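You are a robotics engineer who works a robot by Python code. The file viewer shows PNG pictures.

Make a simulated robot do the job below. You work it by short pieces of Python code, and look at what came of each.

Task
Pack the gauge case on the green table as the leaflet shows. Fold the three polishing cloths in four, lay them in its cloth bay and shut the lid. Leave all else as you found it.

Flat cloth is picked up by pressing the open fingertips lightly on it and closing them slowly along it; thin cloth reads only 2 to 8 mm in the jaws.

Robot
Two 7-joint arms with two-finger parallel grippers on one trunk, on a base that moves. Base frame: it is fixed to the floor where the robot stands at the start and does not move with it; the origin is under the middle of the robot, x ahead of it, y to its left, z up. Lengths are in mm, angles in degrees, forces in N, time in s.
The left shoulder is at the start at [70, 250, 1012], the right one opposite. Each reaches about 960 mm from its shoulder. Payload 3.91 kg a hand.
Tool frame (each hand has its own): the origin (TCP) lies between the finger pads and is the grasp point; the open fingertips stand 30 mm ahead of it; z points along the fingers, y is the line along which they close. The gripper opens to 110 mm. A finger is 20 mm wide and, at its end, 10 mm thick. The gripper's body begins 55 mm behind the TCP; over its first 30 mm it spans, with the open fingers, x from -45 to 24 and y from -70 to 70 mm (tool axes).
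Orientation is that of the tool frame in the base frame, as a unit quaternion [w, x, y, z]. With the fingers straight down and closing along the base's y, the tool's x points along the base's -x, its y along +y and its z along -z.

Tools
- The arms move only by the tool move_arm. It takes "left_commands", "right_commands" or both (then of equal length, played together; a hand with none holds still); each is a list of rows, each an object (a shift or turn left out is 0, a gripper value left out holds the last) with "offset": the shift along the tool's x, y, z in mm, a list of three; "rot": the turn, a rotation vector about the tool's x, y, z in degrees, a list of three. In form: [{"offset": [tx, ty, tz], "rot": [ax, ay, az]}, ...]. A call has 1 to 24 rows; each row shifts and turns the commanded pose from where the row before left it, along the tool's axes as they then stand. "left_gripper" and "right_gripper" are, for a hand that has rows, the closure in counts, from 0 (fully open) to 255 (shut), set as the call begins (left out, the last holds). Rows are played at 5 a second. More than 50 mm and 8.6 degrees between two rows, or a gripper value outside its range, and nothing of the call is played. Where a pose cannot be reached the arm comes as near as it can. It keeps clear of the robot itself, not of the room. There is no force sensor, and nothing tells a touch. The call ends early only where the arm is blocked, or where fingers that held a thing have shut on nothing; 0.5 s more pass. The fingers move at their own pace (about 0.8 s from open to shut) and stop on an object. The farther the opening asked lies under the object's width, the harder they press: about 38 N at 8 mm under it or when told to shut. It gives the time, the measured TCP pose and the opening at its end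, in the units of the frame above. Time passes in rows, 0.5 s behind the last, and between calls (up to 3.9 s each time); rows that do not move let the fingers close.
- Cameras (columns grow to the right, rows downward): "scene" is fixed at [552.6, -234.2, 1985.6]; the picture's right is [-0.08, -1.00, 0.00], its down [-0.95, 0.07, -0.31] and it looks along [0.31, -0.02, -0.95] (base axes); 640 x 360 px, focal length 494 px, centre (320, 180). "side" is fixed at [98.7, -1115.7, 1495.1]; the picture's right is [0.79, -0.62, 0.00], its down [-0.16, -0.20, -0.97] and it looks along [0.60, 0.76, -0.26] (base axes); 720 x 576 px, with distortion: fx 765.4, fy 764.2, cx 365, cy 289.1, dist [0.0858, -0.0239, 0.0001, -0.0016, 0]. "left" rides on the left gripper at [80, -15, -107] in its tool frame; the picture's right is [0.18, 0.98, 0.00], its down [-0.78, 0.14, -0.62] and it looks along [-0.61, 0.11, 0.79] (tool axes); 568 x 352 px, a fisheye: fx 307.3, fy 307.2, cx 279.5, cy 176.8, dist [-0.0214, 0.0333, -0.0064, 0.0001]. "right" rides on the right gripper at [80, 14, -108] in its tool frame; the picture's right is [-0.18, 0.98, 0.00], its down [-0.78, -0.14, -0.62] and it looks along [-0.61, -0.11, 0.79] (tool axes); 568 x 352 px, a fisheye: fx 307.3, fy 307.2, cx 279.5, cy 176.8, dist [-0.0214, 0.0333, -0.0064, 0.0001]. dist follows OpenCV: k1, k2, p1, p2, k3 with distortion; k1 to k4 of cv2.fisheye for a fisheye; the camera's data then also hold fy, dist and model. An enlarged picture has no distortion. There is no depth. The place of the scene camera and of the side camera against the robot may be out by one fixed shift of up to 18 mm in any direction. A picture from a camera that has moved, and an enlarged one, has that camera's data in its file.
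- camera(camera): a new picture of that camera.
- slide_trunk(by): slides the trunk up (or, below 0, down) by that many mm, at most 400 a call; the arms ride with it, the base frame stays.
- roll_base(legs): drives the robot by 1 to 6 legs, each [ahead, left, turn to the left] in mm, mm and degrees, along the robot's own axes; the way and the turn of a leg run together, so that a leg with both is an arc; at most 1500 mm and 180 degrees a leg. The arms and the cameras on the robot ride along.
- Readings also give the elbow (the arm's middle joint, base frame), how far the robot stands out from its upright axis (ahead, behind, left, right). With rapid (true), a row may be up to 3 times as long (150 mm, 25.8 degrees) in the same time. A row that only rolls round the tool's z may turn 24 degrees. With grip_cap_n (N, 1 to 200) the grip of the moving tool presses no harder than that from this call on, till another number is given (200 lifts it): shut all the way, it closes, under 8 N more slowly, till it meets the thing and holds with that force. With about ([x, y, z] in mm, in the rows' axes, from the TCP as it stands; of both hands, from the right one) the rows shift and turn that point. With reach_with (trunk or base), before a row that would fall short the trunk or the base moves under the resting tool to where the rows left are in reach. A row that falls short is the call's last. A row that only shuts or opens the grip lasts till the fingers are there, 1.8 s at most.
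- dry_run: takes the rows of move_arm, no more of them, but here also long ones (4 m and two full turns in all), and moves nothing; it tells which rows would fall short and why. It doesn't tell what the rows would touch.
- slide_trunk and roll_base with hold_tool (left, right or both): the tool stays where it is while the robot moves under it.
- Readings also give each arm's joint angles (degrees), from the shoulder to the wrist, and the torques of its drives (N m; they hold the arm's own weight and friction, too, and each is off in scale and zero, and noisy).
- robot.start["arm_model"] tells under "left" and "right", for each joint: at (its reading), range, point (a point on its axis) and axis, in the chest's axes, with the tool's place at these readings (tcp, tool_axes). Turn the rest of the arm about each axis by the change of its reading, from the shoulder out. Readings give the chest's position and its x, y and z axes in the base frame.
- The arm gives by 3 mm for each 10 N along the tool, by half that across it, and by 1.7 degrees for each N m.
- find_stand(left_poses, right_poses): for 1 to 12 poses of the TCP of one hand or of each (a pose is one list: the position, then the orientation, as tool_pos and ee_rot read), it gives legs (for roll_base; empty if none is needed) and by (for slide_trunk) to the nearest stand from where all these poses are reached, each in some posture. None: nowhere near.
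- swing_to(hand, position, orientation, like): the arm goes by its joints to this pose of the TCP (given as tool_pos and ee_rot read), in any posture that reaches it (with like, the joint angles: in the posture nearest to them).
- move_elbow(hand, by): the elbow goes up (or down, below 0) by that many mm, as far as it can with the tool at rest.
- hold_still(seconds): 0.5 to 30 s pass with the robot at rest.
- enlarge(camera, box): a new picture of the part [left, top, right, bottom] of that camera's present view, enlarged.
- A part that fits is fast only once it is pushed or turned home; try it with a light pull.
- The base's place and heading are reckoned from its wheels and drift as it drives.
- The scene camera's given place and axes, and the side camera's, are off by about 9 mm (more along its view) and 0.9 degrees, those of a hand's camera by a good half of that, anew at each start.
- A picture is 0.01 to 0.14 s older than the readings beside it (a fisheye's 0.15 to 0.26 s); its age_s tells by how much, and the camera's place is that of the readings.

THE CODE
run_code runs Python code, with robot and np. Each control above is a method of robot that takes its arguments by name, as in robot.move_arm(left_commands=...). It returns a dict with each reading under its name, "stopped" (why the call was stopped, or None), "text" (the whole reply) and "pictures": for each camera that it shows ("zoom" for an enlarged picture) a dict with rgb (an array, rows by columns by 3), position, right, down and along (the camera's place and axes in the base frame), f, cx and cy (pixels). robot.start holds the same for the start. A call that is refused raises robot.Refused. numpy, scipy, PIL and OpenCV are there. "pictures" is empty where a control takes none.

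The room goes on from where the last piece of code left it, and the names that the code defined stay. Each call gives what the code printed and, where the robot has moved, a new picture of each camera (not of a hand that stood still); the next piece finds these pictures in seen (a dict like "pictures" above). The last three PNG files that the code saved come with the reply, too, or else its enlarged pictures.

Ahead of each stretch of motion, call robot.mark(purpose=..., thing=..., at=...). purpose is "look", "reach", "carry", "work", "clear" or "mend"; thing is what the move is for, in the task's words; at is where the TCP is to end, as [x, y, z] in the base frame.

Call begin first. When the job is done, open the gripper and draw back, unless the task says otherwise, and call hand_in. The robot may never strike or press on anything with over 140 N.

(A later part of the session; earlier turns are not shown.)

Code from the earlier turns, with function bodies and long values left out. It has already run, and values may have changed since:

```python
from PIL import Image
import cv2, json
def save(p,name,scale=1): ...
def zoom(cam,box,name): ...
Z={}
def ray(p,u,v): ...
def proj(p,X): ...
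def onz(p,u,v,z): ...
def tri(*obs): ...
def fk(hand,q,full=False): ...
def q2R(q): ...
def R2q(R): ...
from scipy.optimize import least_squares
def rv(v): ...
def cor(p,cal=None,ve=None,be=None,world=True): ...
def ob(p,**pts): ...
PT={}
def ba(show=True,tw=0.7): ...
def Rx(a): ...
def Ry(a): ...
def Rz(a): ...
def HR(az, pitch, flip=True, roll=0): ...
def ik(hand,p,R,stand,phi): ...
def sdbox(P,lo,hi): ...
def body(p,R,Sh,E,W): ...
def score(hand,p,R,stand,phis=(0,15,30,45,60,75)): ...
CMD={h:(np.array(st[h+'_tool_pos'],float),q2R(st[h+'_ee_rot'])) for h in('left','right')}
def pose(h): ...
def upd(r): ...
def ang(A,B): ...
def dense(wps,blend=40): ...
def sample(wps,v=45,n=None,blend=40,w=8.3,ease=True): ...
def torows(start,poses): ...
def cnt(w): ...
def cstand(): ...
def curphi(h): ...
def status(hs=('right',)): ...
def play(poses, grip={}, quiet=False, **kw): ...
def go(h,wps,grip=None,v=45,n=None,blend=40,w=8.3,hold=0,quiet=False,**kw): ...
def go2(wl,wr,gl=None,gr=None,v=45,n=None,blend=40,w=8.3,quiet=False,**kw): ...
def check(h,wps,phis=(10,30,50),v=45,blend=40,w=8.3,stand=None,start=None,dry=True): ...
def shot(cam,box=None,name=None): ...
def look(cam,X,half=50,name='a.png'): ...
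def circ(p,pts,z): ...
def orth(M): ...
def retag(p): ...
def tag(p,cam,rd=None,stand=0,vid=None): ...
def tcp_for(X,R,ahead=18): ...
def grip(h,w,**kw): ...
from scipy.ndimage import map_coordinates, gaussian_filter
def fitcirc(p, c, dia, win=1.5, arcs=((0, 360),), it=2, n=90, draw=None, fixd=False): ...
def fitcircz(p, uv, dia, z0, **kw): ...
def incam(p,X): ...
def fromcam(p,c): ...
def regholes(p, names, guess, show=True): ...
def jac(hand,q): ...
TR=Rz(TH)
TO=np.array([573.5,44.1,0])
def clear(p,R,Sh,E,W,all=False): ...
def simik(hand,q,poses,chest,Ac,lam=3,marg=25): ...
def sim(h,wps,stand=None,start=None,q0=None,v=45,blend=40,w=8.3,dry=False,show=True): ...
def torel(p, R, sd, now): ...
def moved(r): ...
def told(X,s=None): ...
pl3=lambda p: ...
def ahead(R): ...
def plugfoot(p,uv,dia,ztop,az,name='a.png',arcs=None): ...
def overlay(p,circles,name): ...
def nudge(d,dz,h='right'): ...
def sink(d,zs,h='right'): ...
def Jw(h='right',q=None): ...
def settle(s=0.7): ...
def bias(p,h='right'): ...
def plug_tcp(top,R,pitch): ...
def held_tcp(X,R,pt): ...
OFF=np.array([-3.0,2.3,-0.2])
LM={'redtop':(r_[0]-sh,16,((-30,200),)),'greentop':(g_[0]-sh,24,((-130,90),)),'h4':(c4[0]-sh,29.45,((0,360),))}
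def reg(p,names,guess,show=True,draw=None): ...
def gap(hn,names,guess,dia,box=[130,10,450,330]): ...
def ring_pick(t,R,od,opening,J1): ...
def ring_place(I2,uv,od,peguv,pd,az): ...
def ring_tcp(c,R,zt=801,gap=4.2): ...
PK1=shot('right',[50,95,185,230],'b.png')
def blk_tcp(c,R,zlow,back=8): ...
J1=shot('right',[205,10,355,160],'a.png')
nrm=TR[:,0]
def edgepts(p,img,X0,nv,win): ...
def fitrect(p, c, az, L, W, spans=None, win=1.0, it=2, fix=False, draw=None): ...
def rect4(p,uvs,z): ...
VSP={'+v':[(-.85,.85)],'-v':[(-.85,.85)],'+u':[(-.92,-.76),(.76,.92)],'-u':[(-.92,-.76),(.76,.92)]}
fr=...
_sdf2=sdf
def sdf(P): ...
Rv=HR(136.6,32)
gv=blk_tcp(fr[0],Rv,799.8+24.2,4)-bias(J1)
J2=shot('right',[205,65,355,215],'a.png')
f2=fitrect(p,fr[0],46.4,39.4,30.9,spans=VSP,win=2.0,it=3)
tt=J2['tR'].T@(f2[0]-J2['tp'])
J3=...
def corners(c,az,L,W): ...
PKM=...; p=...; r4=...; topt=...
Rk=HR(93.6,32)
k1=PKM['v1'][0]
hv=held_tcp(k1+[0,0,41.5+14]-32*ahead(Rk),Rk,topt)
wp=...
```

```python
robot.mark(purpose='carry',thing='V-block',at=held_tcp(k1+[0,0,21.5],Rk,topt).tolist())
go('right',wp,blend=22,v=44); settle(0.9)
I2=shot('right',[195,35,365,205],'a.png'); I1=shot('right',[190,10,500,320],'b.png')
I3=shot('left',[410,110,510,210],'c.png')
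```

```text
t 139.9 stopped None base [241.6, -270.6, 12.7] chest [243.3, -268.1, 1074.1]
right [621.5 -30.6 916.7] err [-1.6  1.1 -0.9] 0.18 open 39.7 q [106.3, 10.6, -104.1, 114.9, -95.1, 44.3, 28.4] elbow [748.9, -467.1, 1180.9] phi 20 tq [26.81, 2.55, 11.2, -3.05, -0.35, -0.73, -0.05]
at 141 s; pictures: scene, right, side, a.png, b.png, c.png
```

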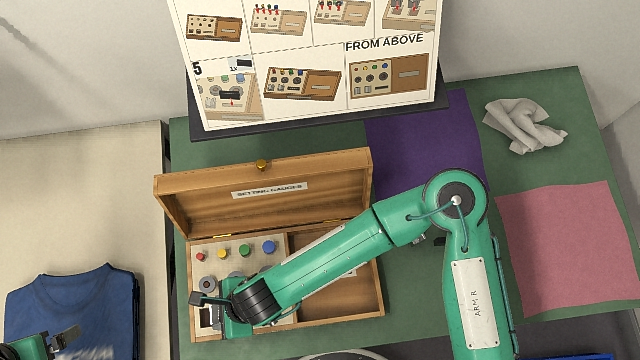

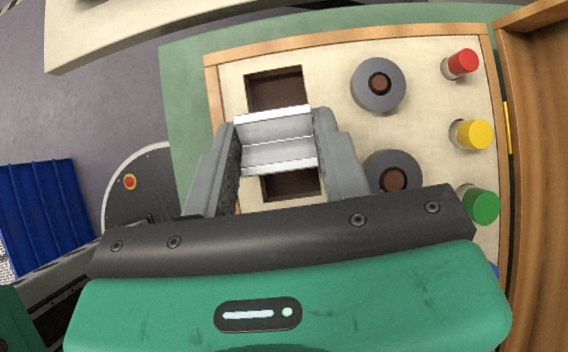

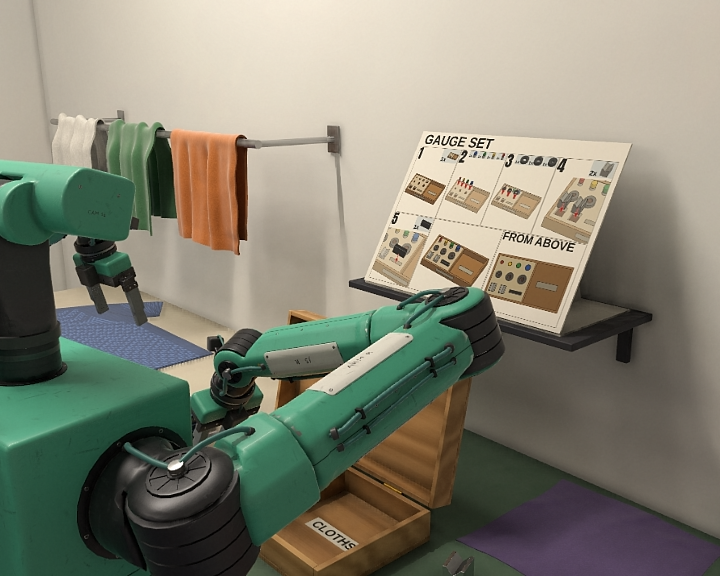

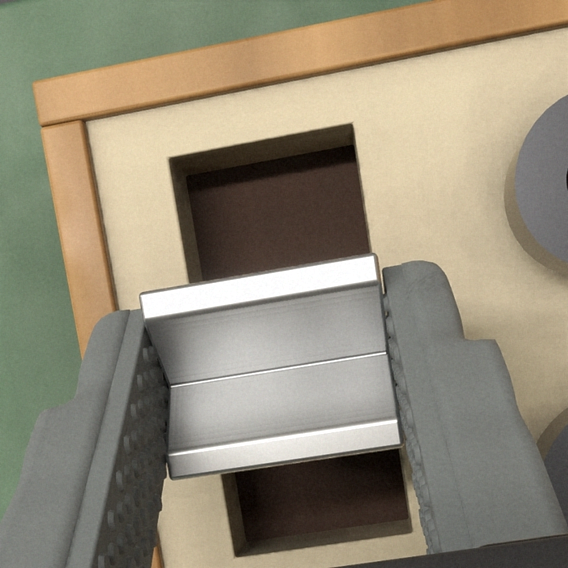

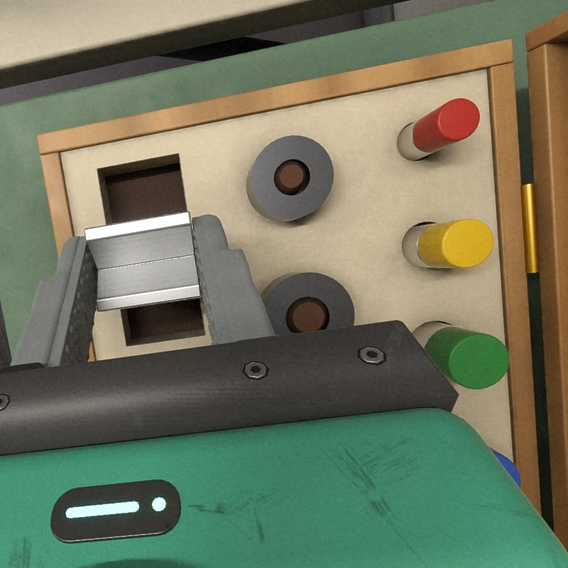

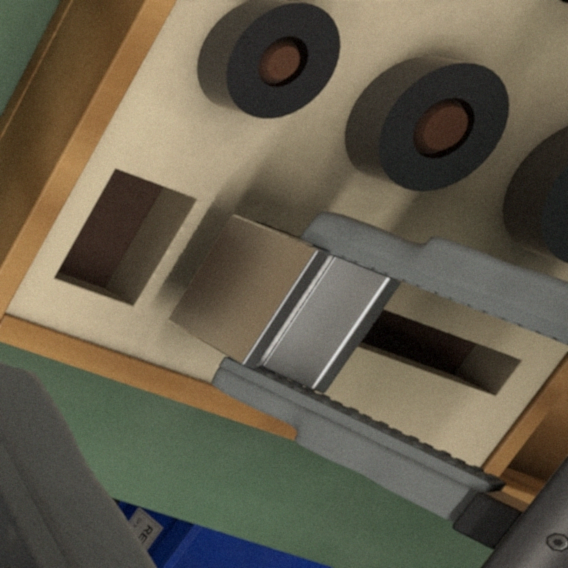

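```python
def drawpts(p,Xs,name,col=(255,0,0),im=None):
    im=p['rgb'].copy() if im is None else im
    for u,v in proj(p,Xs): cv2.circle(im,(int(round(u)),int(round(v))),2,col,-1)
    if name: Image.fromarray(im).save(name)
    return im
with np.printoptions(precision=2):
    p3=pl3(J3); botc=[incam(p3,X) for X in corners(r4[0]-[0,0,41],46.55,40,32)]; topc=[incam(p3,X) for X in corners(r4[0],46.55,40,32)]
    p=pl3(I2); tp_=np.array([fromcam(p,c) for c in topc]); bt=np.array([fromcam(p,c) for c in botc])
    print('corner px',proj(p,tp_)); r=rect4(p,[(139,294),(377,253),(402,445),(171,480)],tp_[:,2].mean()); print(r,tp_.mean(0),bt.mean(0))
    im=p['rgb'].copy(); fk_=fitrect(p,k1,3.6,41.4,33.5,spans={'+v':[(-.9,.9)],'+u':[(-.4,.9)],'-u':[(-.4,.9)]},win=2.5,it=3,draw=im); print(fk_)
    zk=p['position'][2]+(848.2-p['position'][2])*41.4/fk_[2]; kc=onz(p,*proj(p,fk_[0])[0],zk)
    fk_=fitrect(p,kc,3.6,41.4,33.5,spans={'+v':[(-.9,.9)],'+u':[(-.4,.9)],'-u':[(-.4,.9)]},fix=True); print(fk_)
    f2_=fitrect(p,PKM['v2'][0]+fk_[0]-k1,3.6,41.4,33.5,spans={'-v':[(-.9,.9)],'+u':[(-.9,0)],'-u':[(-.9,0)]},fix=True); print(f2_,f2_[0]-fk_[0],PKM['v2'][0]-k1)
    # landmarks for the next picture: the insert's corner and the small ring
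    pw=pl3(I1); z=fk_[0][2]
    a=fitcirc(pw,onz(pw,292,176,z+16),36,arcs=((-20,160),)); b=fitcirc(pw,onz(pw,459,117,z+30),16,arcs=((-40,100),)); print(a,b)
    sh=fk_[0]-k1; LM['ringS']=(a[0]-sh,36,((-20,160),)); LM['redtop']=(b[0]-sh,16,((-40,100),)); PT['k1']=k1
    cor1=onz(p,86,120.5,z); print('corner',cor1-fk_[0])
    d=fk_[0]-bt.mean(0); print(d,np.degrees(np.arctan2(*(bt[0]-bt[3]+bt[1]-bt[2])[1::-1])))
p0=CMD['right'][0].copy()
go('right',[(p0+[d[0]*0.97,d[1]*0.97,-4],Rk),(p0+[d[0],d[1],d[2]+4],Rk)],v=12,blend=4); settle()
A=shot('right',[190,10,500,320],'a.png'); Bz=shot('right',[195,55,365,225],'b.png'); I3=shot('left',[410,115,480,185],'c.png')
with np.printoptions(precision=2):
    p=pl3(A); Tm=reg(p,['ringS','redtop'],sh); bt=np.array([fromcam(p,c) for c in botc]); print('d',Tm(k1)-bt.mean(0))
```

```text
corner px [[378.15 252.83]
 [405.31 446.74]
 [171.95 480.41]
 [140.53 292.77]]
(array([621.38, -20.98, 902.55]), np.float64(3.552031581236119), np.float64(39.847542362267404), np.float64(31.692696072335043)) [621.66 -21.05 902.55] [621.95 -21.17 861.56]
(array([619.35,  12.52, 848.2 ]), np.float64(3.64), np.float64(41.38), np.float64(33.5), 0.01)
(array([619.37,  12.54, 848.1 ]), np.float64(3.63), np.float64(41.4), np.float64(33.5), 0.02)
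(array([622.86, -45.24, 848.1 ]), np.float64(3.56), np.float64(41.4), np.float64(33.5), 0.04) [  3.5  -57.78  -0.  ] [  3.51 -57.62   0.  ]
(array([687.5 ,  10.25, 864.1 ]), np.float64(35.96), 0.04, 0.98) (array([748.33,  22.91, 878.1 ]), np.float64(15.7), 0.03, 1.0)
corner [-39.11  25.39   0.  ]
[ -2.58  33.71 -13.46] 3.2398731824387994
t 142.8 stopped None base [241.6, -270.6, 12.7] chest [243.3, -267.8, 1074.3]
right [618.7   3.1 907. ] err [-1.8  1.1 -1.2] 0.18 open 39.7 q [105.2, 5.7, -104.4, 110.0, -95.3, 43.8, 28.6] elbow [746.0, -433.2, 1174.9] phi 20 tq [26.94, 3.69, 11.17, -1.76, -0.43, -0.82, -0.01]
ringS (array([687.39,  10.56, 864.1 ]), np.float64(35.89), 0.04, 1.0)
redtop (array([748.23,  23.  , 878.1 ]), np.float64(15.83), 0.03, 1.0)
shift [-0.3   1.38 -0.18 -0.2 ] res [-0.  0.  0. -0.]
d [ 0.18  0.94 -4.04]
at 144 s; pictures: scene, right, side, a.png, b.png, c.png
```

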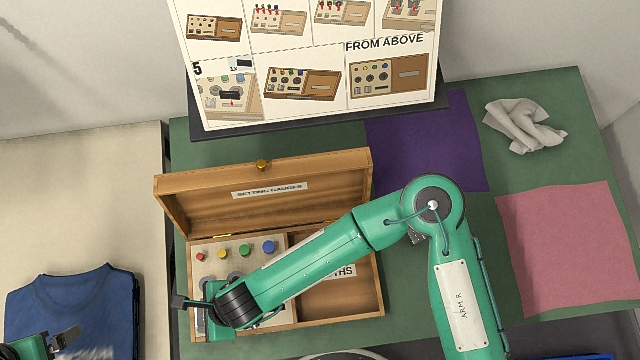

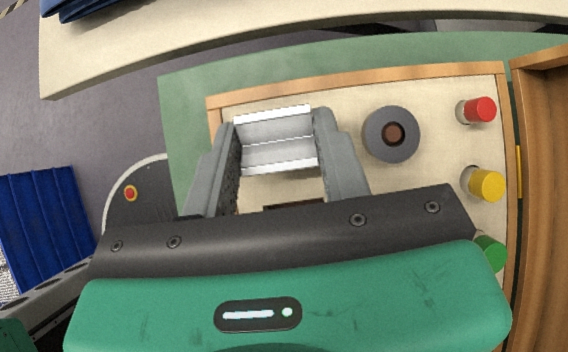

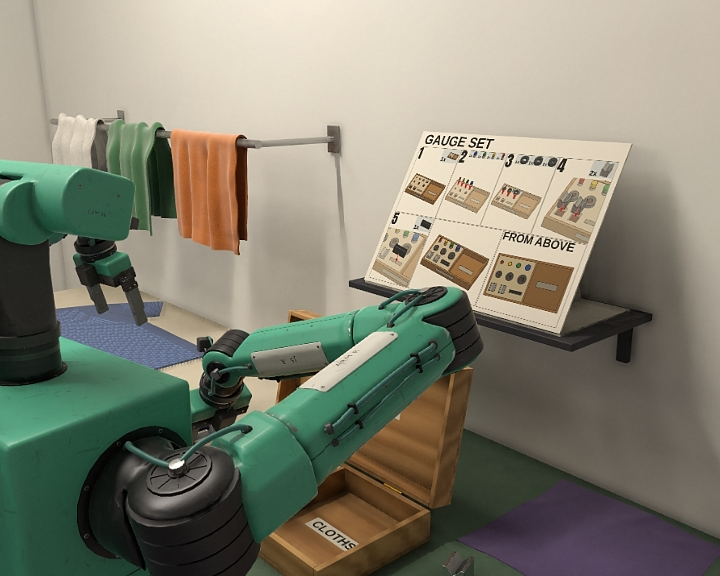

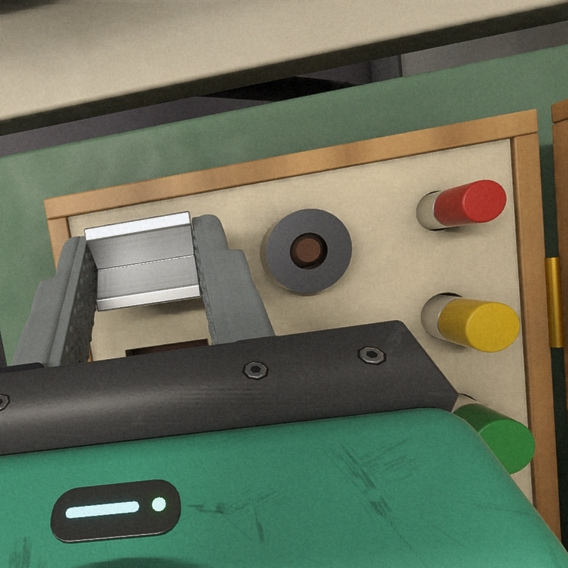

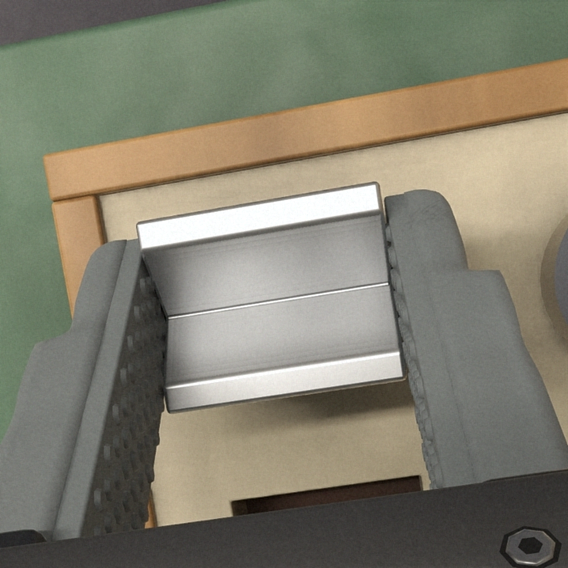

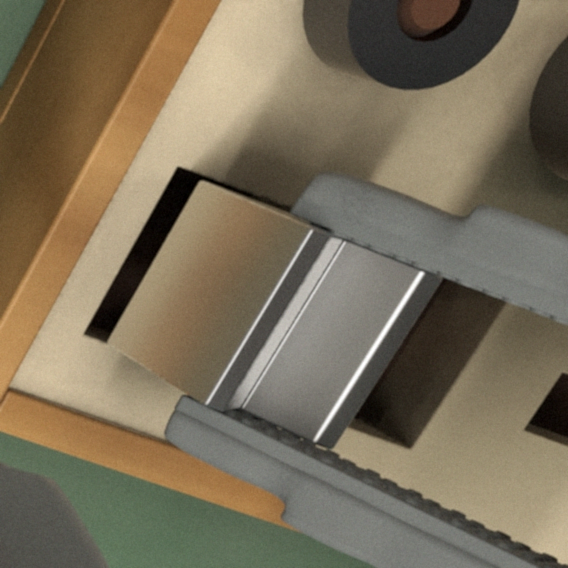

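```python
with np.printoptions(precision=2):
    p=pl3(Bz); z=Tm(k1)[2]
    e=fitrect(p,Tm(PKM['v2'][0]),3.6,41.4,33.5,spans={'+v':[(-.9,.9)],'+u':[(.68,.9)],'-u':[(.82,.92)]},fix=True); print(e)
    kA=e[0]-[3.5,-57.7,0]; kB=onz(p,100,193,z)-[-39.11,25.39,0]; print(kA,kB,Tm(k1))
    tp_=np.array([fromcam(p,c) for c in topc]); r=rect4(p,[(136,223),(381,181),(405,379),(168,414)],tp_[:,2].mean()); print(r,tp_.mean(0)); bt=np.array([fromcam(p,c) for c in botc])+(r[0]-tp_.mean(0)); print('bottom',bt.mean(0),'d',kA-bt.mean(0))
    pL=pl3(I3); a=onz(pL,177,167,848); b=onz(pL,84,335,848); print(a,b,np.linalg.norm(a-b))
    for h in(2,4,6):
        a2=onz(pL,200,180,848+h); b2=onz(pL,107,343,848+h); print(h,Rz(-3.6)@((a+b)/2-(a2+b2)/2),np.linalg.norm(a2-b2))
```

```text
(array([622.7 , -45.1 , 848.02]), np.float64(3.5), np.float64(41.4), np.float64(33.5), 0.02)
[619.2   12.6  848.02] [619.3   13.14 848.02] [619.29  13.09 848.02]
(array([618.61,  12.34, 893.05]), np.float64(3.4212322646388023), np.float64(40.070428685593164), np.float64(31.891176185217287)) [618.84  12.27 893.05]
bottom [618.88  12.23 852.06] d [ 0.31  0.38 -4.04]
[637.9  32.2 848. ] [596.84  29.41 848.  ] 41.15101121265641
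2 [ 0.29  4.99 -2.  ] 40.05382576124277
4 [ 0.14  3.62 -4.  ] 39.83596505080809
6 [-0.02  2.24 -6.  ] 39.618104340373534
at 144 s; pictures: none, as the robot has not moved
```

```python
with np.printoptions(precision=2):
    m=(a+b)/2
    for H in(44,45,46,47):
        t1=(onz(pL,314,229,848+H)+onz(pL,208,405,848+H))/2; t2=(onz(pL,440,277,848+H)+onz(pL,332,448,848+H))/2
        print(H,Rz(-3.6)@(m-t1),Rz(-3.6)@(m-t2))
    print('cam',pL['position'],m)
    # V bottom line against the shoulders in the hand pictures (tilt check)
    for P_,top4,vb in((J3,[(115,210),(395,163),(427,389),(153,430)],[(153,320),(406,281)]),(Bz,[(136,223),(381,181),(405,379),(168,414)],[(169,317),(389,284)])):
        p=pl3(P_); zt=fromcam(p,topc[0])[2]; r=rect4(p,top4,zt); v=np.mean([onz(p,*uv,zt-11) for uv in vb],0); print(Rz(-r[1])@(v-r[0]))
I4=shot('left',[415,135,455,175],'a.png')
```

```text
44 [  0.25   3.6  -44.  ] [  0.43  34.28 -44.  ]
45 [  0.17   2.83 -45.  ] [  0.34  33.41 -45.  ]
46 [  0.08   2.05 -46.  ] [  0.26  32.55 -46.  ]
47 [ -0.01   1.28 -47.  ] [  0.17  31.68 -47.  ]
cam [ 629.73  279.89 1217.7 ] [617.37  30.81 848.  ]
[ -0.09  -0.22 -11.  ]
[  0.07  -0.09 -11.  ]
at 144 s; pictures: a.png
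```

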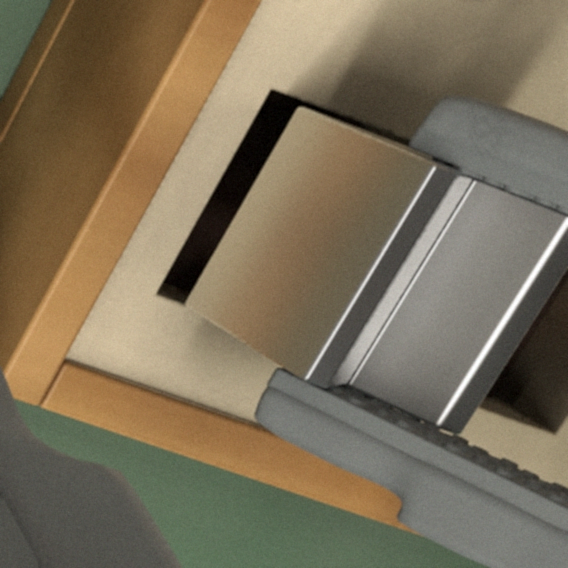

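```python
Rk=HR(93.75,32)
p,R=CMD['right']; q=p+[0.25,0.8,0]; play({'right':[(q-[0,0,1.5],Rk),(q-[0,0,3.8],Rk)]},quiet=True); settle()
Bz=shot('right',[195,55,365,225],'b.png'); I4=shot('left',[415,135,455,175],'a.png')
def blkgap(Bz,k2guess):
  with np.printoptions(precision=2):
    p=pl3(Bz); e=fitrect(p,k2guess,3.6,41.4,33.5,spans={'+v':[(-.9,.9)],'+u':[(.74,.9)],'-u':[(.86,.92)]},fix=True,win=1.5); kA=e[0]-[3.5,-57.7,0]
    bt=np.array([fromcam(p,c) for c in botc])+[-0.23,0.07,0]; print(e,'d',kA-bt.mean(0)); return kA-bt.mean(0),e[0]
d,k2g=blkgap(Bz,e[0])
```

```text
(array([622.71, -44.97, 848.02]), np.float64(3.5), np.float64(41.4), np.float64(33.5), 0.01) d [0.29 0.34 0.27]
at 145 s; pictures: scene, right, side, b.png, a.png
```

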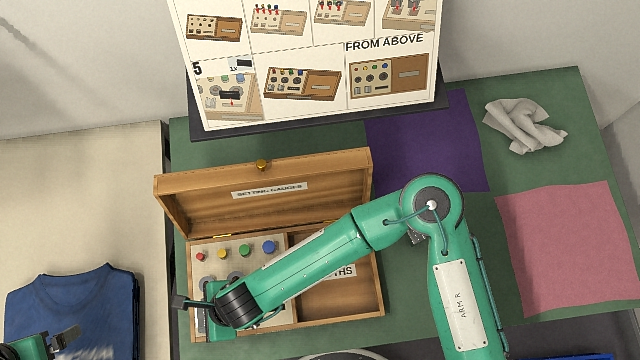

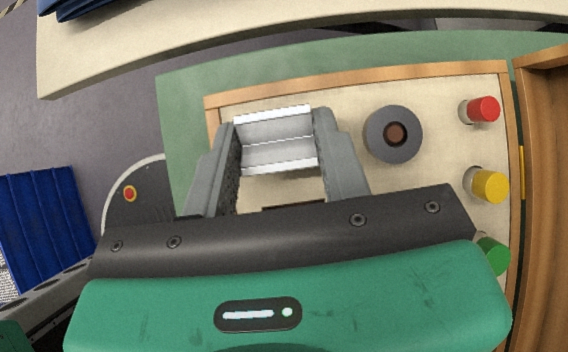

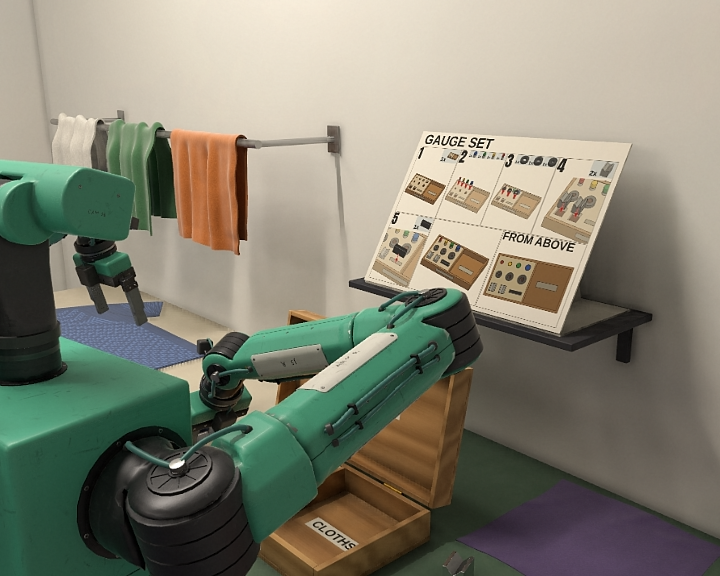

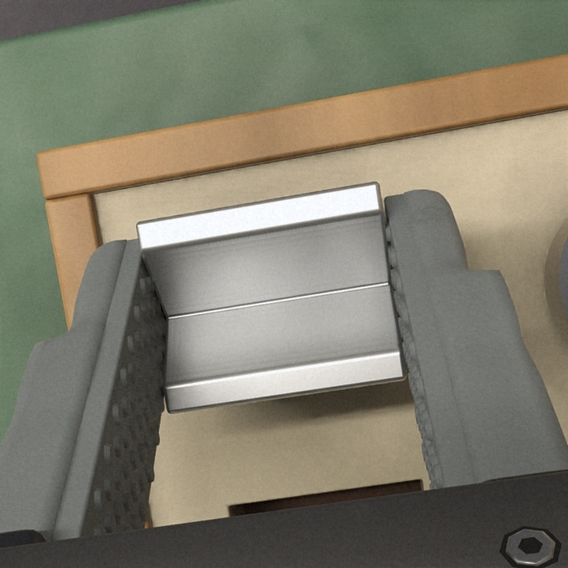

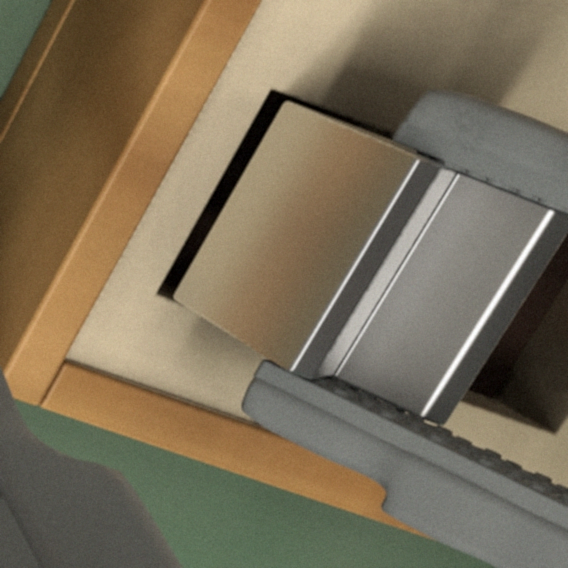

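```python
sink([0.3,0.6],(0.8,3,7.5)); settle(0.5)
Bz=shot('right',[195,55,365,225],'b.png'); I4=shot('left',[415,135,455,175],'a.png')
```

```text
t 146.1 stopped None base [241.6, -270.6, 12.7] chest [243.3, -267.8, 1074.3]
right [619.3   4.3 896. ] err [-1.8  0.9 -0.9] 0.38 open 39.7 q [104.2, 5.3, -105.2, 109.7, -96.8, 43.3, 29.1] elbow [746.9, -429.9, 1167.9] phi 20 tq [26.97, 3.8, 11.07, -1.13, -0.43, -0.85, -0.01]
at 147 s; pictures: scene, right, side, b.png, a.png
```

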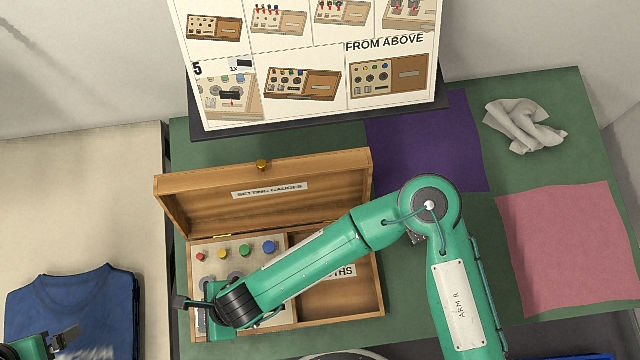

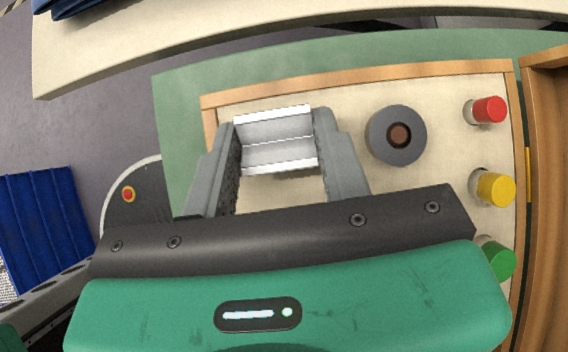

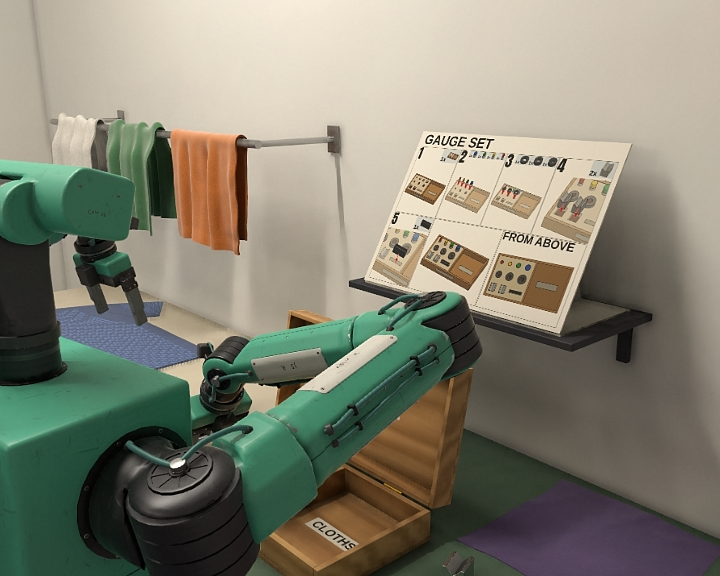

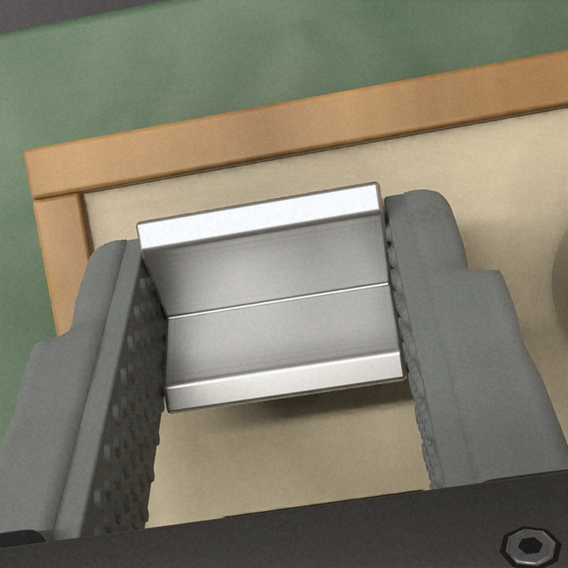

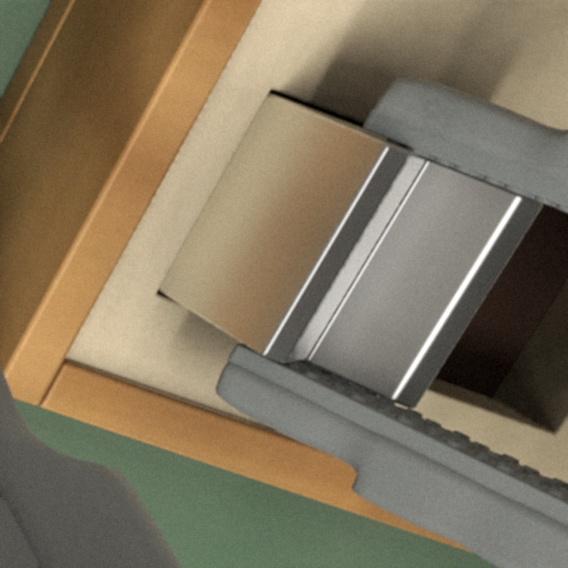

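```python
sink([0.1,-0.4],(5,11,13.6))
robot.mark(purpose='clear',thing='V-block',at=(CMD['right'][0]+[0,-10,55]).tolist())
play({'right':[CMD['right']]},{'right':52},quiet=True)
Vc=np.array([told(PT['V1'+k]) for k in 'abcd']); v1=Vc.mean(0); g=(Vc[0]-Vc[1])+(Vc[3]-Vc[2]); az1=np.degrees(np.arctan2(g[1],g[0])); print(v1,az1)
Rv=HR(az1+90,30); gv=blk_tcp(v1,Rv,800+24.2,4); hvv=gv-12*ahead(Rv)+[0,0,34]
p0=CMD['right'][0].copy()
wp=[(p0+[0,-12,48],Rk),([680,-280,935],HR(100,31)),(hvv+[-15,25,28],Rv),(hvv,Rv)]
q=sim('right',wp,blend=28,v=46,dry=True); q=sim('right',[(gv,Rv)],start=(hvv,Rv),q0=q)
robot.mark(purpose='reach',thing='second V-block',at=gv.tolist())
go('right',wp,blend=28,v=46); settle()
J1=shot('right',[205,40,355,190],'a.png')
```

```text
t 147.5 stopped None base [241.6, -270.6, 12.7] chest [243.3, -267.8, 1074.3]
right [620.1   3.3 882.1] err [-1.1  0.3 -1.2] 0.32 open 39.7 q [102.9, 5.3, -106.3, 109.7, -98.9, 42.6, 29.9] elbow [748.9, -429.0, 1159.1] phi 20 tq [26.03, 2.85, 10.54, -1.65, -0.62, -0.77, 0.03]
[ 769.4 -462.8  841.5] 22.649972664595566
right rows 14 err 0.0 jmargin [ 62.  30.  40.  13.  69.  44. 104.] end q [ 102.   75. -107.  114.  -62.   71.  -68.] elbow [ 566. -843. 1095.] 
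    {'lid': (52, 'grip', 10), 'plugs': (69, 'grip', 0), 'case': (80, 'grip', 0)}
    dry: every row is in reach
right rows 1 err 0.0 jmargin [ 71.  73.  38.  30. 100.  49. 104.] end q [  99.   74. -109.  114.  -64.   66.  -68.] elbow [ 574. -838. 1089.] 
    {'table': (81, 'grip', 0)}
t 151.9 stopped None base [241.6, -270.6, 12.7] chest [242.9, -270.0, 1075.2]
right [ 777.7 -482.5  888.5] err [-0.3  0.9 -0.7] 0.2 open 51.9 q [102.0, 75.3, -107.1, 114.1, -61.8, 70.3, -67.9] elbow [564.9, -845.1, 1095.1] phi 6 tq [15.89, -3.11, 9.47, 0.6, 0.32, -0.22, -0.04]
at 153 s; pictures: scene, right, side, a.png
```

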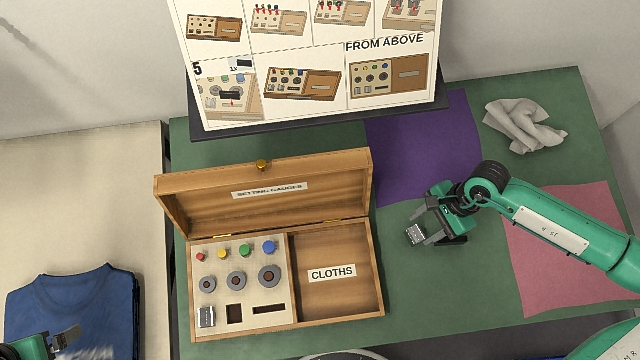

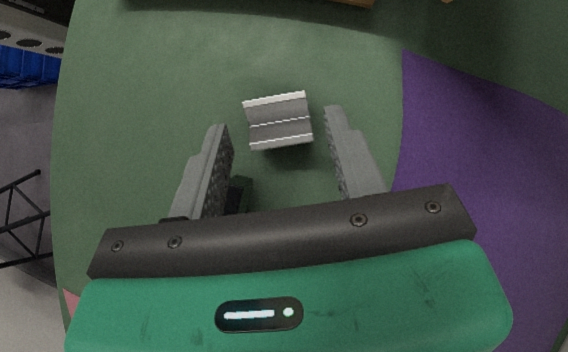

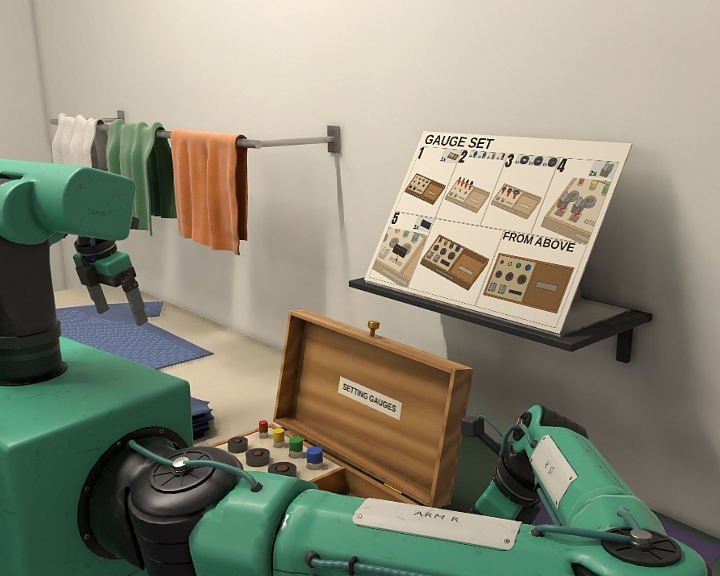

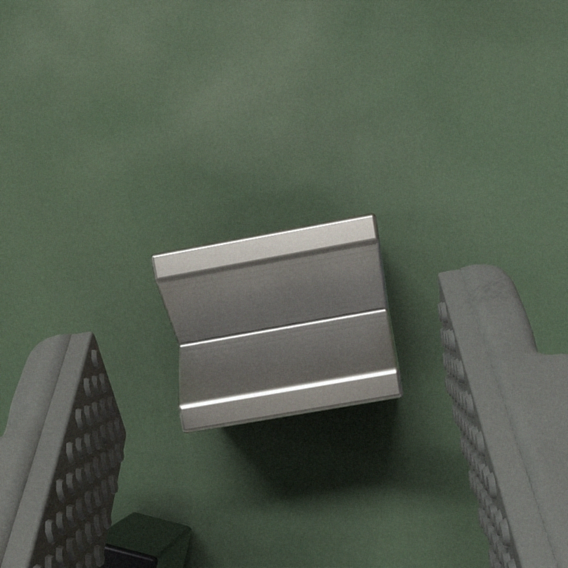

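```python
def vfit(P_,uvs):
    p=pl3(P_); r=rect4(p,uvs,841); zt=p['position'][2]+(841-p['position'][2])*39.95/r[2]; return rect4(p,uvs,zt)
r4=vfit(J1,[(151,256),(375,214),(402,398),(183,432)]); print(r4)
Rv=HR(r4[1]+90,30); gv=blk_tcp(r4[0],Rv,r4[0][2]-16,4)-bias(J1)
go('right',[(gv-2*ahead(Rv)+[0,0,16],Rv),(gv,Rv)],grip=56,v=14,blend=6,quiet=True)
grip('right',0); settle(0.5); J3=shot('right',[205,65,355,215],'b.png')
```

```text
(array([ 769.2, -464.5,  838.3]), np.float64(22.78397492613255), np.float64(39.949999999999946), np.float64(31.83874166465162))
t 154.8 stopped None base [241.6, -270.6, 12.7] chest [242.9, -270.1, 1075.2]
right [ 772.5 -472.6  853.2] err [-0.9  1.3 -0.3] 0.26 open 39.7 q [98.1, 74.1, -108.2, 114.7, -64.6, 65.8, -67.8] elbow [573.0, -841.1, 1087.0] phi 8 tq [17.31, -2.76, 9.44, 0.08, 0.52, -0.22, -0.1]
at 155 s; pictures: scene, right, side, b.png
```

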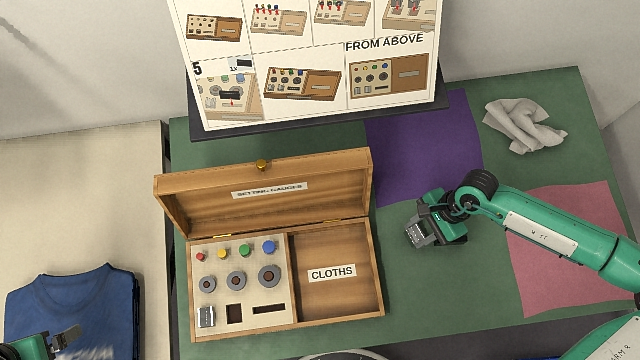

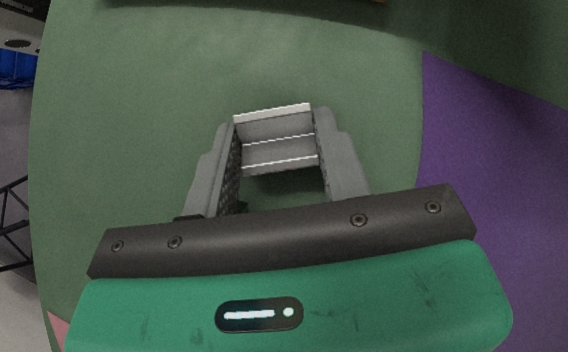

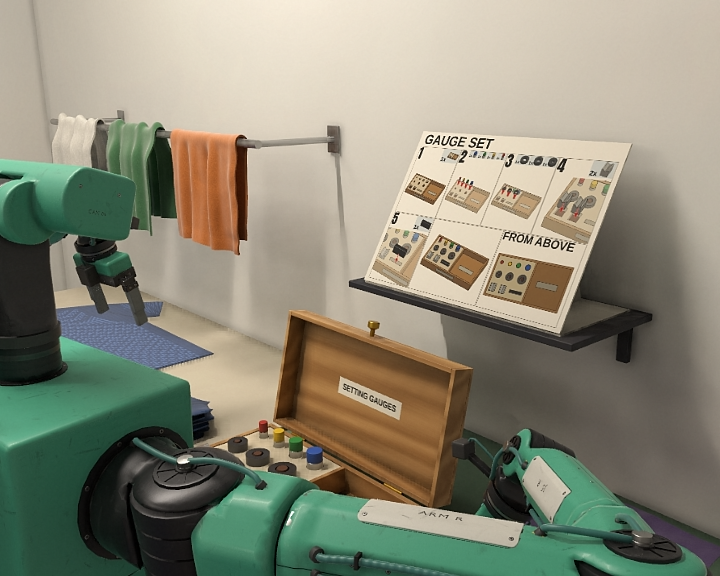

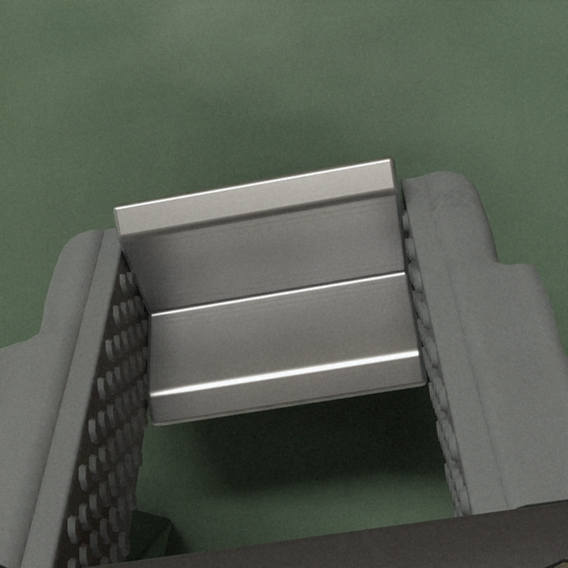

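```python
r4=vfit(J3,[(113,208),(393,158),(427,385),(154,426)]); print(r4); topt=J3['tR'].T@(r4[0]-J3['tp']); dyaw=r4[1]-(np.degrees(np.arctan2(J3['tR'][1,0],J3['tR'][0,0]))-90); print(topt,dyaw)
p3=pl3(J3); botc=[incam(p3,X) for X in corners(r4[0]-[0,0,40],r4[1],40,32)]; topc=[incam(p3,X) for X in corners(r4[0],r4[1],40,32)]
Rk=HR(93.75-dyaw*0.5,30); k2=np.array([622.75,-45.1,848.1])
hv=held_tcp(k2+[0,0,40+14]-32*ahead(Rk),Rk,topt)+[0.8,0,1.5]
wp=[(gv+[-4,0,78],Rv),([690,-310,935],HR(100,30)),(hv+[8,-45,18],Rk),(hv,Rk)]
q=sim('right',wp,blend=22,v=44)
robot.mark(purpose='carry',thing='second V-block',at=held_tcp(k2+[0,0,20],Rk,topt).tolist())
go('right',wp,blend=22,v=44); settle(0.9)
I2=shot('right',[180,0,390,210],'a.png')
```

```text
(array([ 768.9, -464.4,  838.5]), np.float64(22.823604677397373), np.float64(39.95000000000004), np.float64(31.795709757419676))
[ 1.2 -0.2 18.2] 0.195171765677987
right rows 13 err 0.0 jmargin [ 62.  41.  40.  12.  70.  42. 105.] end q [ 106.   18. -104.  121.  -94.   46.   26.] elbow [ 752. -520. 1180.] 
    {'lid': (55, 'grip', 3), 'plugs': (78, 'grip', 12)}
t 158.5 stopped None base [241.6, -270.6, 12.7] chest [243.5, -268.7, 1073.9]
right [626.4 -86.5 917.5] err [-0.7  1.6 -0.5] 0.24 open 39.7 q [107.4, 18.1, -104.9, 121.4, -93.4, 45.8, 25.5] elbow [748.0, -519.9, 1185.0] phi 19 tq [25.19, 1.74, 10.05, -2.66, -0.42, -0.8, 0.0]
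at 159 s; pictures: scene, right, side, a.png
```

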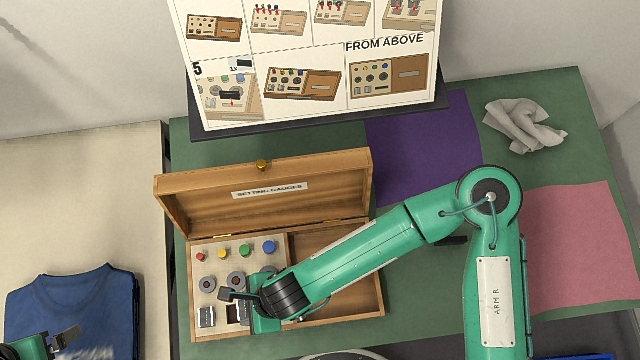

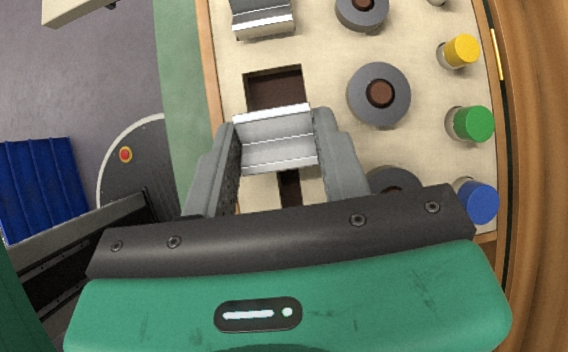

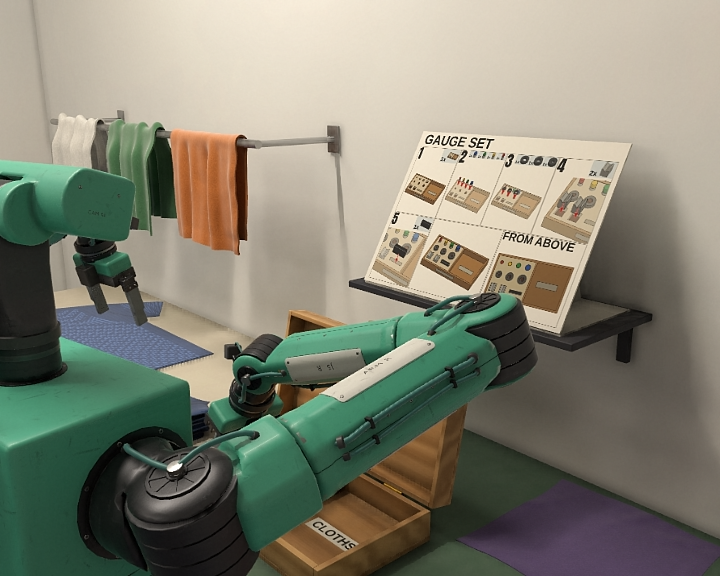

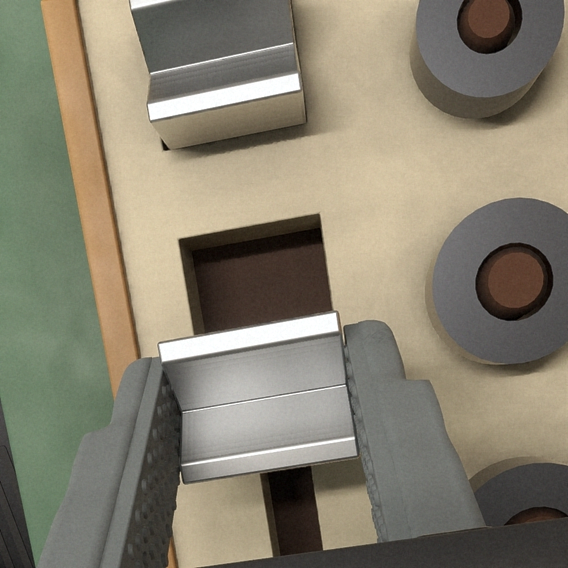

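```python
with np.printoptions(precision=2):
    p=pl3(I2); im=p['rgb'].copy(); tp_=np.array([fromcam(p,c) for c in topc]); bt=np.array([fromcam(p,c) for c in botc]); print(proj(p,tp_))
    SPK={'+v':[(-.9,.9)],'+u':[(-.3,.9)],'-u':[(-.3,.9)]}
    fk_=fitrect(p,k2,3.6,41.4,33.5,spans=SPK,win=2.5,it=3); zk=p['position'][2]+(848.1-p['position'][2])*41.4/fk_[2]; print(fk_,zk)
    fk_=fitrect(p,onz(p,*proj(p,fk_[0])[0],zk),3.6,41.4,33.5,spans=SPK,fix=True,draw=im); print(fk_)
    SB={'-v':[(-.85,.85)],'+u':[(-.92,-.76)],'-u':[(-.92,-.76)]}
    e1=onz(p,150,121,zk+20); e2=onz(p,302,90,zk+20); c1=(e1+e2)/2+Rz(3.6)@np.array([0,15.7,0]); print(e1,e2)
    b1=fitrect(p,c1,3.6,39.6,31.4,spans=SB,fix=True,win=0.8,draw=im); print(b1,b1[0]-fk_[0])
    rM=fitcirc(p,onz(p,514,281,zk+16),42,arcs=((60,200),),draw=im,fixd=True); print(rM)
    Image.fromarray(im).save('c.png')
    relB=fk_[0]-b1[0]; relM=fk_[0]-rM[0]; d=fk_[0]-bt.mean(0); print(d,np.degrees(np.arctan2(*(bt[0]-bt[3]+bt[1]-bt[2])[1::-1])))
p0=CMD['right'][0].copy(); Rk=HR(93.8,30)
go('right',[(p0+[d[0]*0.97,d[1]*0.97,-5],Rk),(p0+[d[0],d[1],d[2]+3.5],Rk)],v=11,blend=4); settle()
def gap2():
  with np.printoptions(precision=2):
    A=shot('right',[195,20,435,260]); p=pl3(A); im=p['rgb'].copy(); bt=np.array([fromcam(p,c) for c in botc])
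    m=fitcirc(p,rM[0],42,arcs=((60,200),),win=2.5,it=3,draw=im); zz=p['position'][2]+(m[0][2]-p['position'][2])*42/m[1]; m2=fitcirc(p,m[0],42,arcs=((60,200),),fixd=True)
    b=fitrect(p,b1[0]+m2[0]-rM[0],b1[1],39.6,31.4,spans=SB,fix=True,win=0.8,draw=im); Image.fromarray(im).save('a.png')
    print(m,zz,b); dB=b[0]+relB-bt.mean(0); dM=m2[0]+relM-bt.mean(0); print('dB',dB,'dM',dM); return dB,dM
dB,dM=gap2(); I4=shot('left',[442,147,482,187],'b.png')
```

```text
[[339.43 310.89]
 [360.93 457.78]
 [184.66 484.77]
 [158.58 342.67]]
(array([622.74, -45.42, 848.1 ]), np.float64(3.61), np.float64(41.33), np.float64(33.5), 0.02) 847.7473607820258
(array([622.72, -45.35, 847.75]), np.float64(3.64), np.float64(41.4), np.float64(33.5), 0.03)
[601.04  -4.53 867.75] [640.34  -1.98 867.75]
(array([619.76,  12.72, 867.75]), np.float64(3.76), np.float64(39.6), np.float64(31.4), 0.03) [-2.96 58.07 20.  ]
(array([691.01, -53.58, 863.75]), 42.0, 0.03, 1.0)
[ -3.02  31.55 -14.24] 4.077349995507792
t 161.3 stopped None base [241.6, -270.6, 12.7] chest [243.5, -268.3, 1073.9]
right [623.  -55.6 906.2] err [-1.1  1.  -1.1] 0.12 open 39.7 q [105.7, 13.3, -104.8, 117.5, -95.0, 45.7, 27.1] elbow [751.1, -486.1, 1176.1] phi 19 tq [26.34, 2.67, 10.96, -1.25, -0.47, -0.7, 0.03]
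(array([690.92, -53.35, 863.75]), np.float64(41.87), 0.02, 1.0) 863.1817809029706 (array([619.65,  12.87, 867.75]), np.float64(3.74), np.float64(39.6), np.float64(31.4), 0.03)
dB [ 0.18  1.16 -3.84] dM [ 0.24  1.18 -3.84]
at 162 s; pictures: scene, right, side, c.png, a.png, b.png
```

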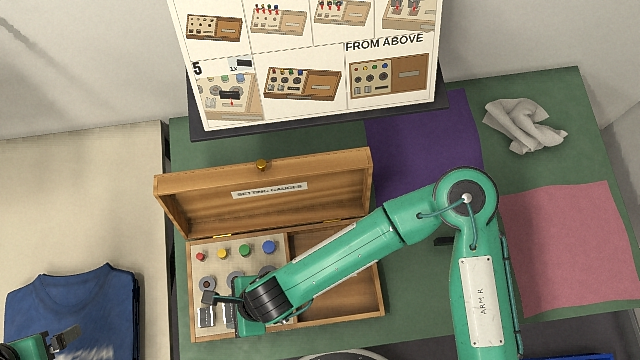

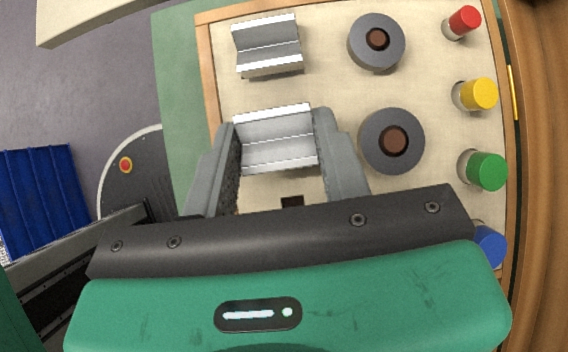

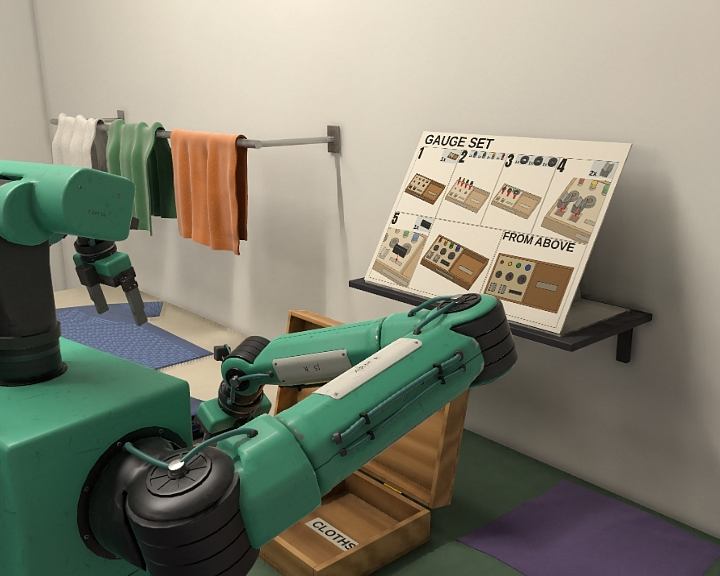

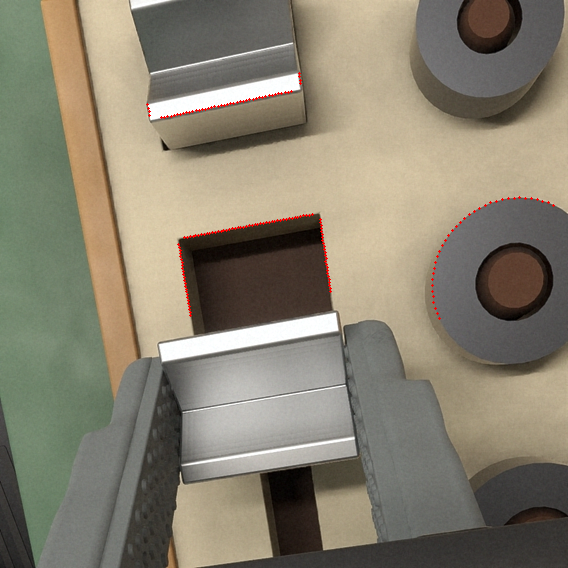

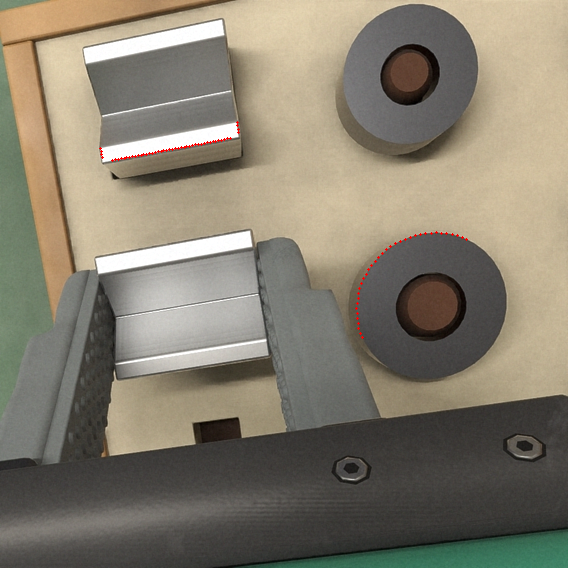

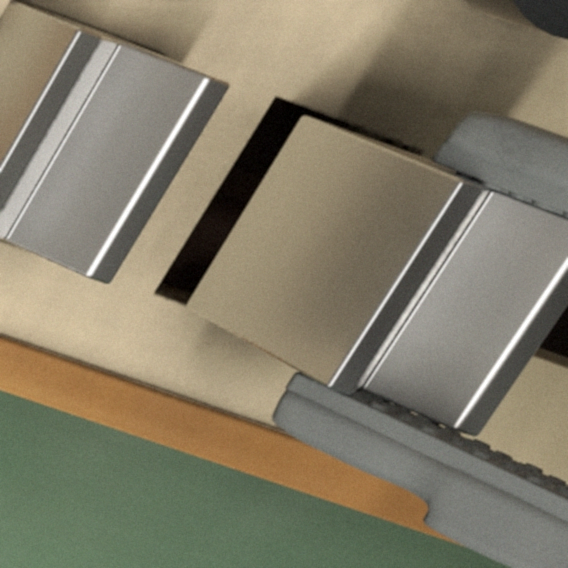

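```python
Rk=HR(93.5,30)
p,R=CMD['right']; q=p+[0.25,1.15,0]; play({'right':[(q-[0,0,1],Rk),(q-[0,0,2.2],Rk)]},quiet=True); settle()
dB,dM=gap2()
if np.hypot(*dB[:2])<0.55:
    sink(dB*0.6,(0.8,3,7.5)); settle(0.5); dB,dM=gap2()
I4=shot('left',[442,147,482,187],'b.png')
```

```text
(array([691.03, -53.36, 863.75]), np.float64(41.8), 0.02, 1.0) 862.8867563243966 (array([619.78,  12.83, 867.75]), np.float64(3.77), np.float64(39.6), np.float64(31.4), 0.03)
dB [ 0.08  0.66 -1.57] dM [ 0.15  0.67 -1.57]
at 163 s; pictures: scene, side, a.png, b.png
```

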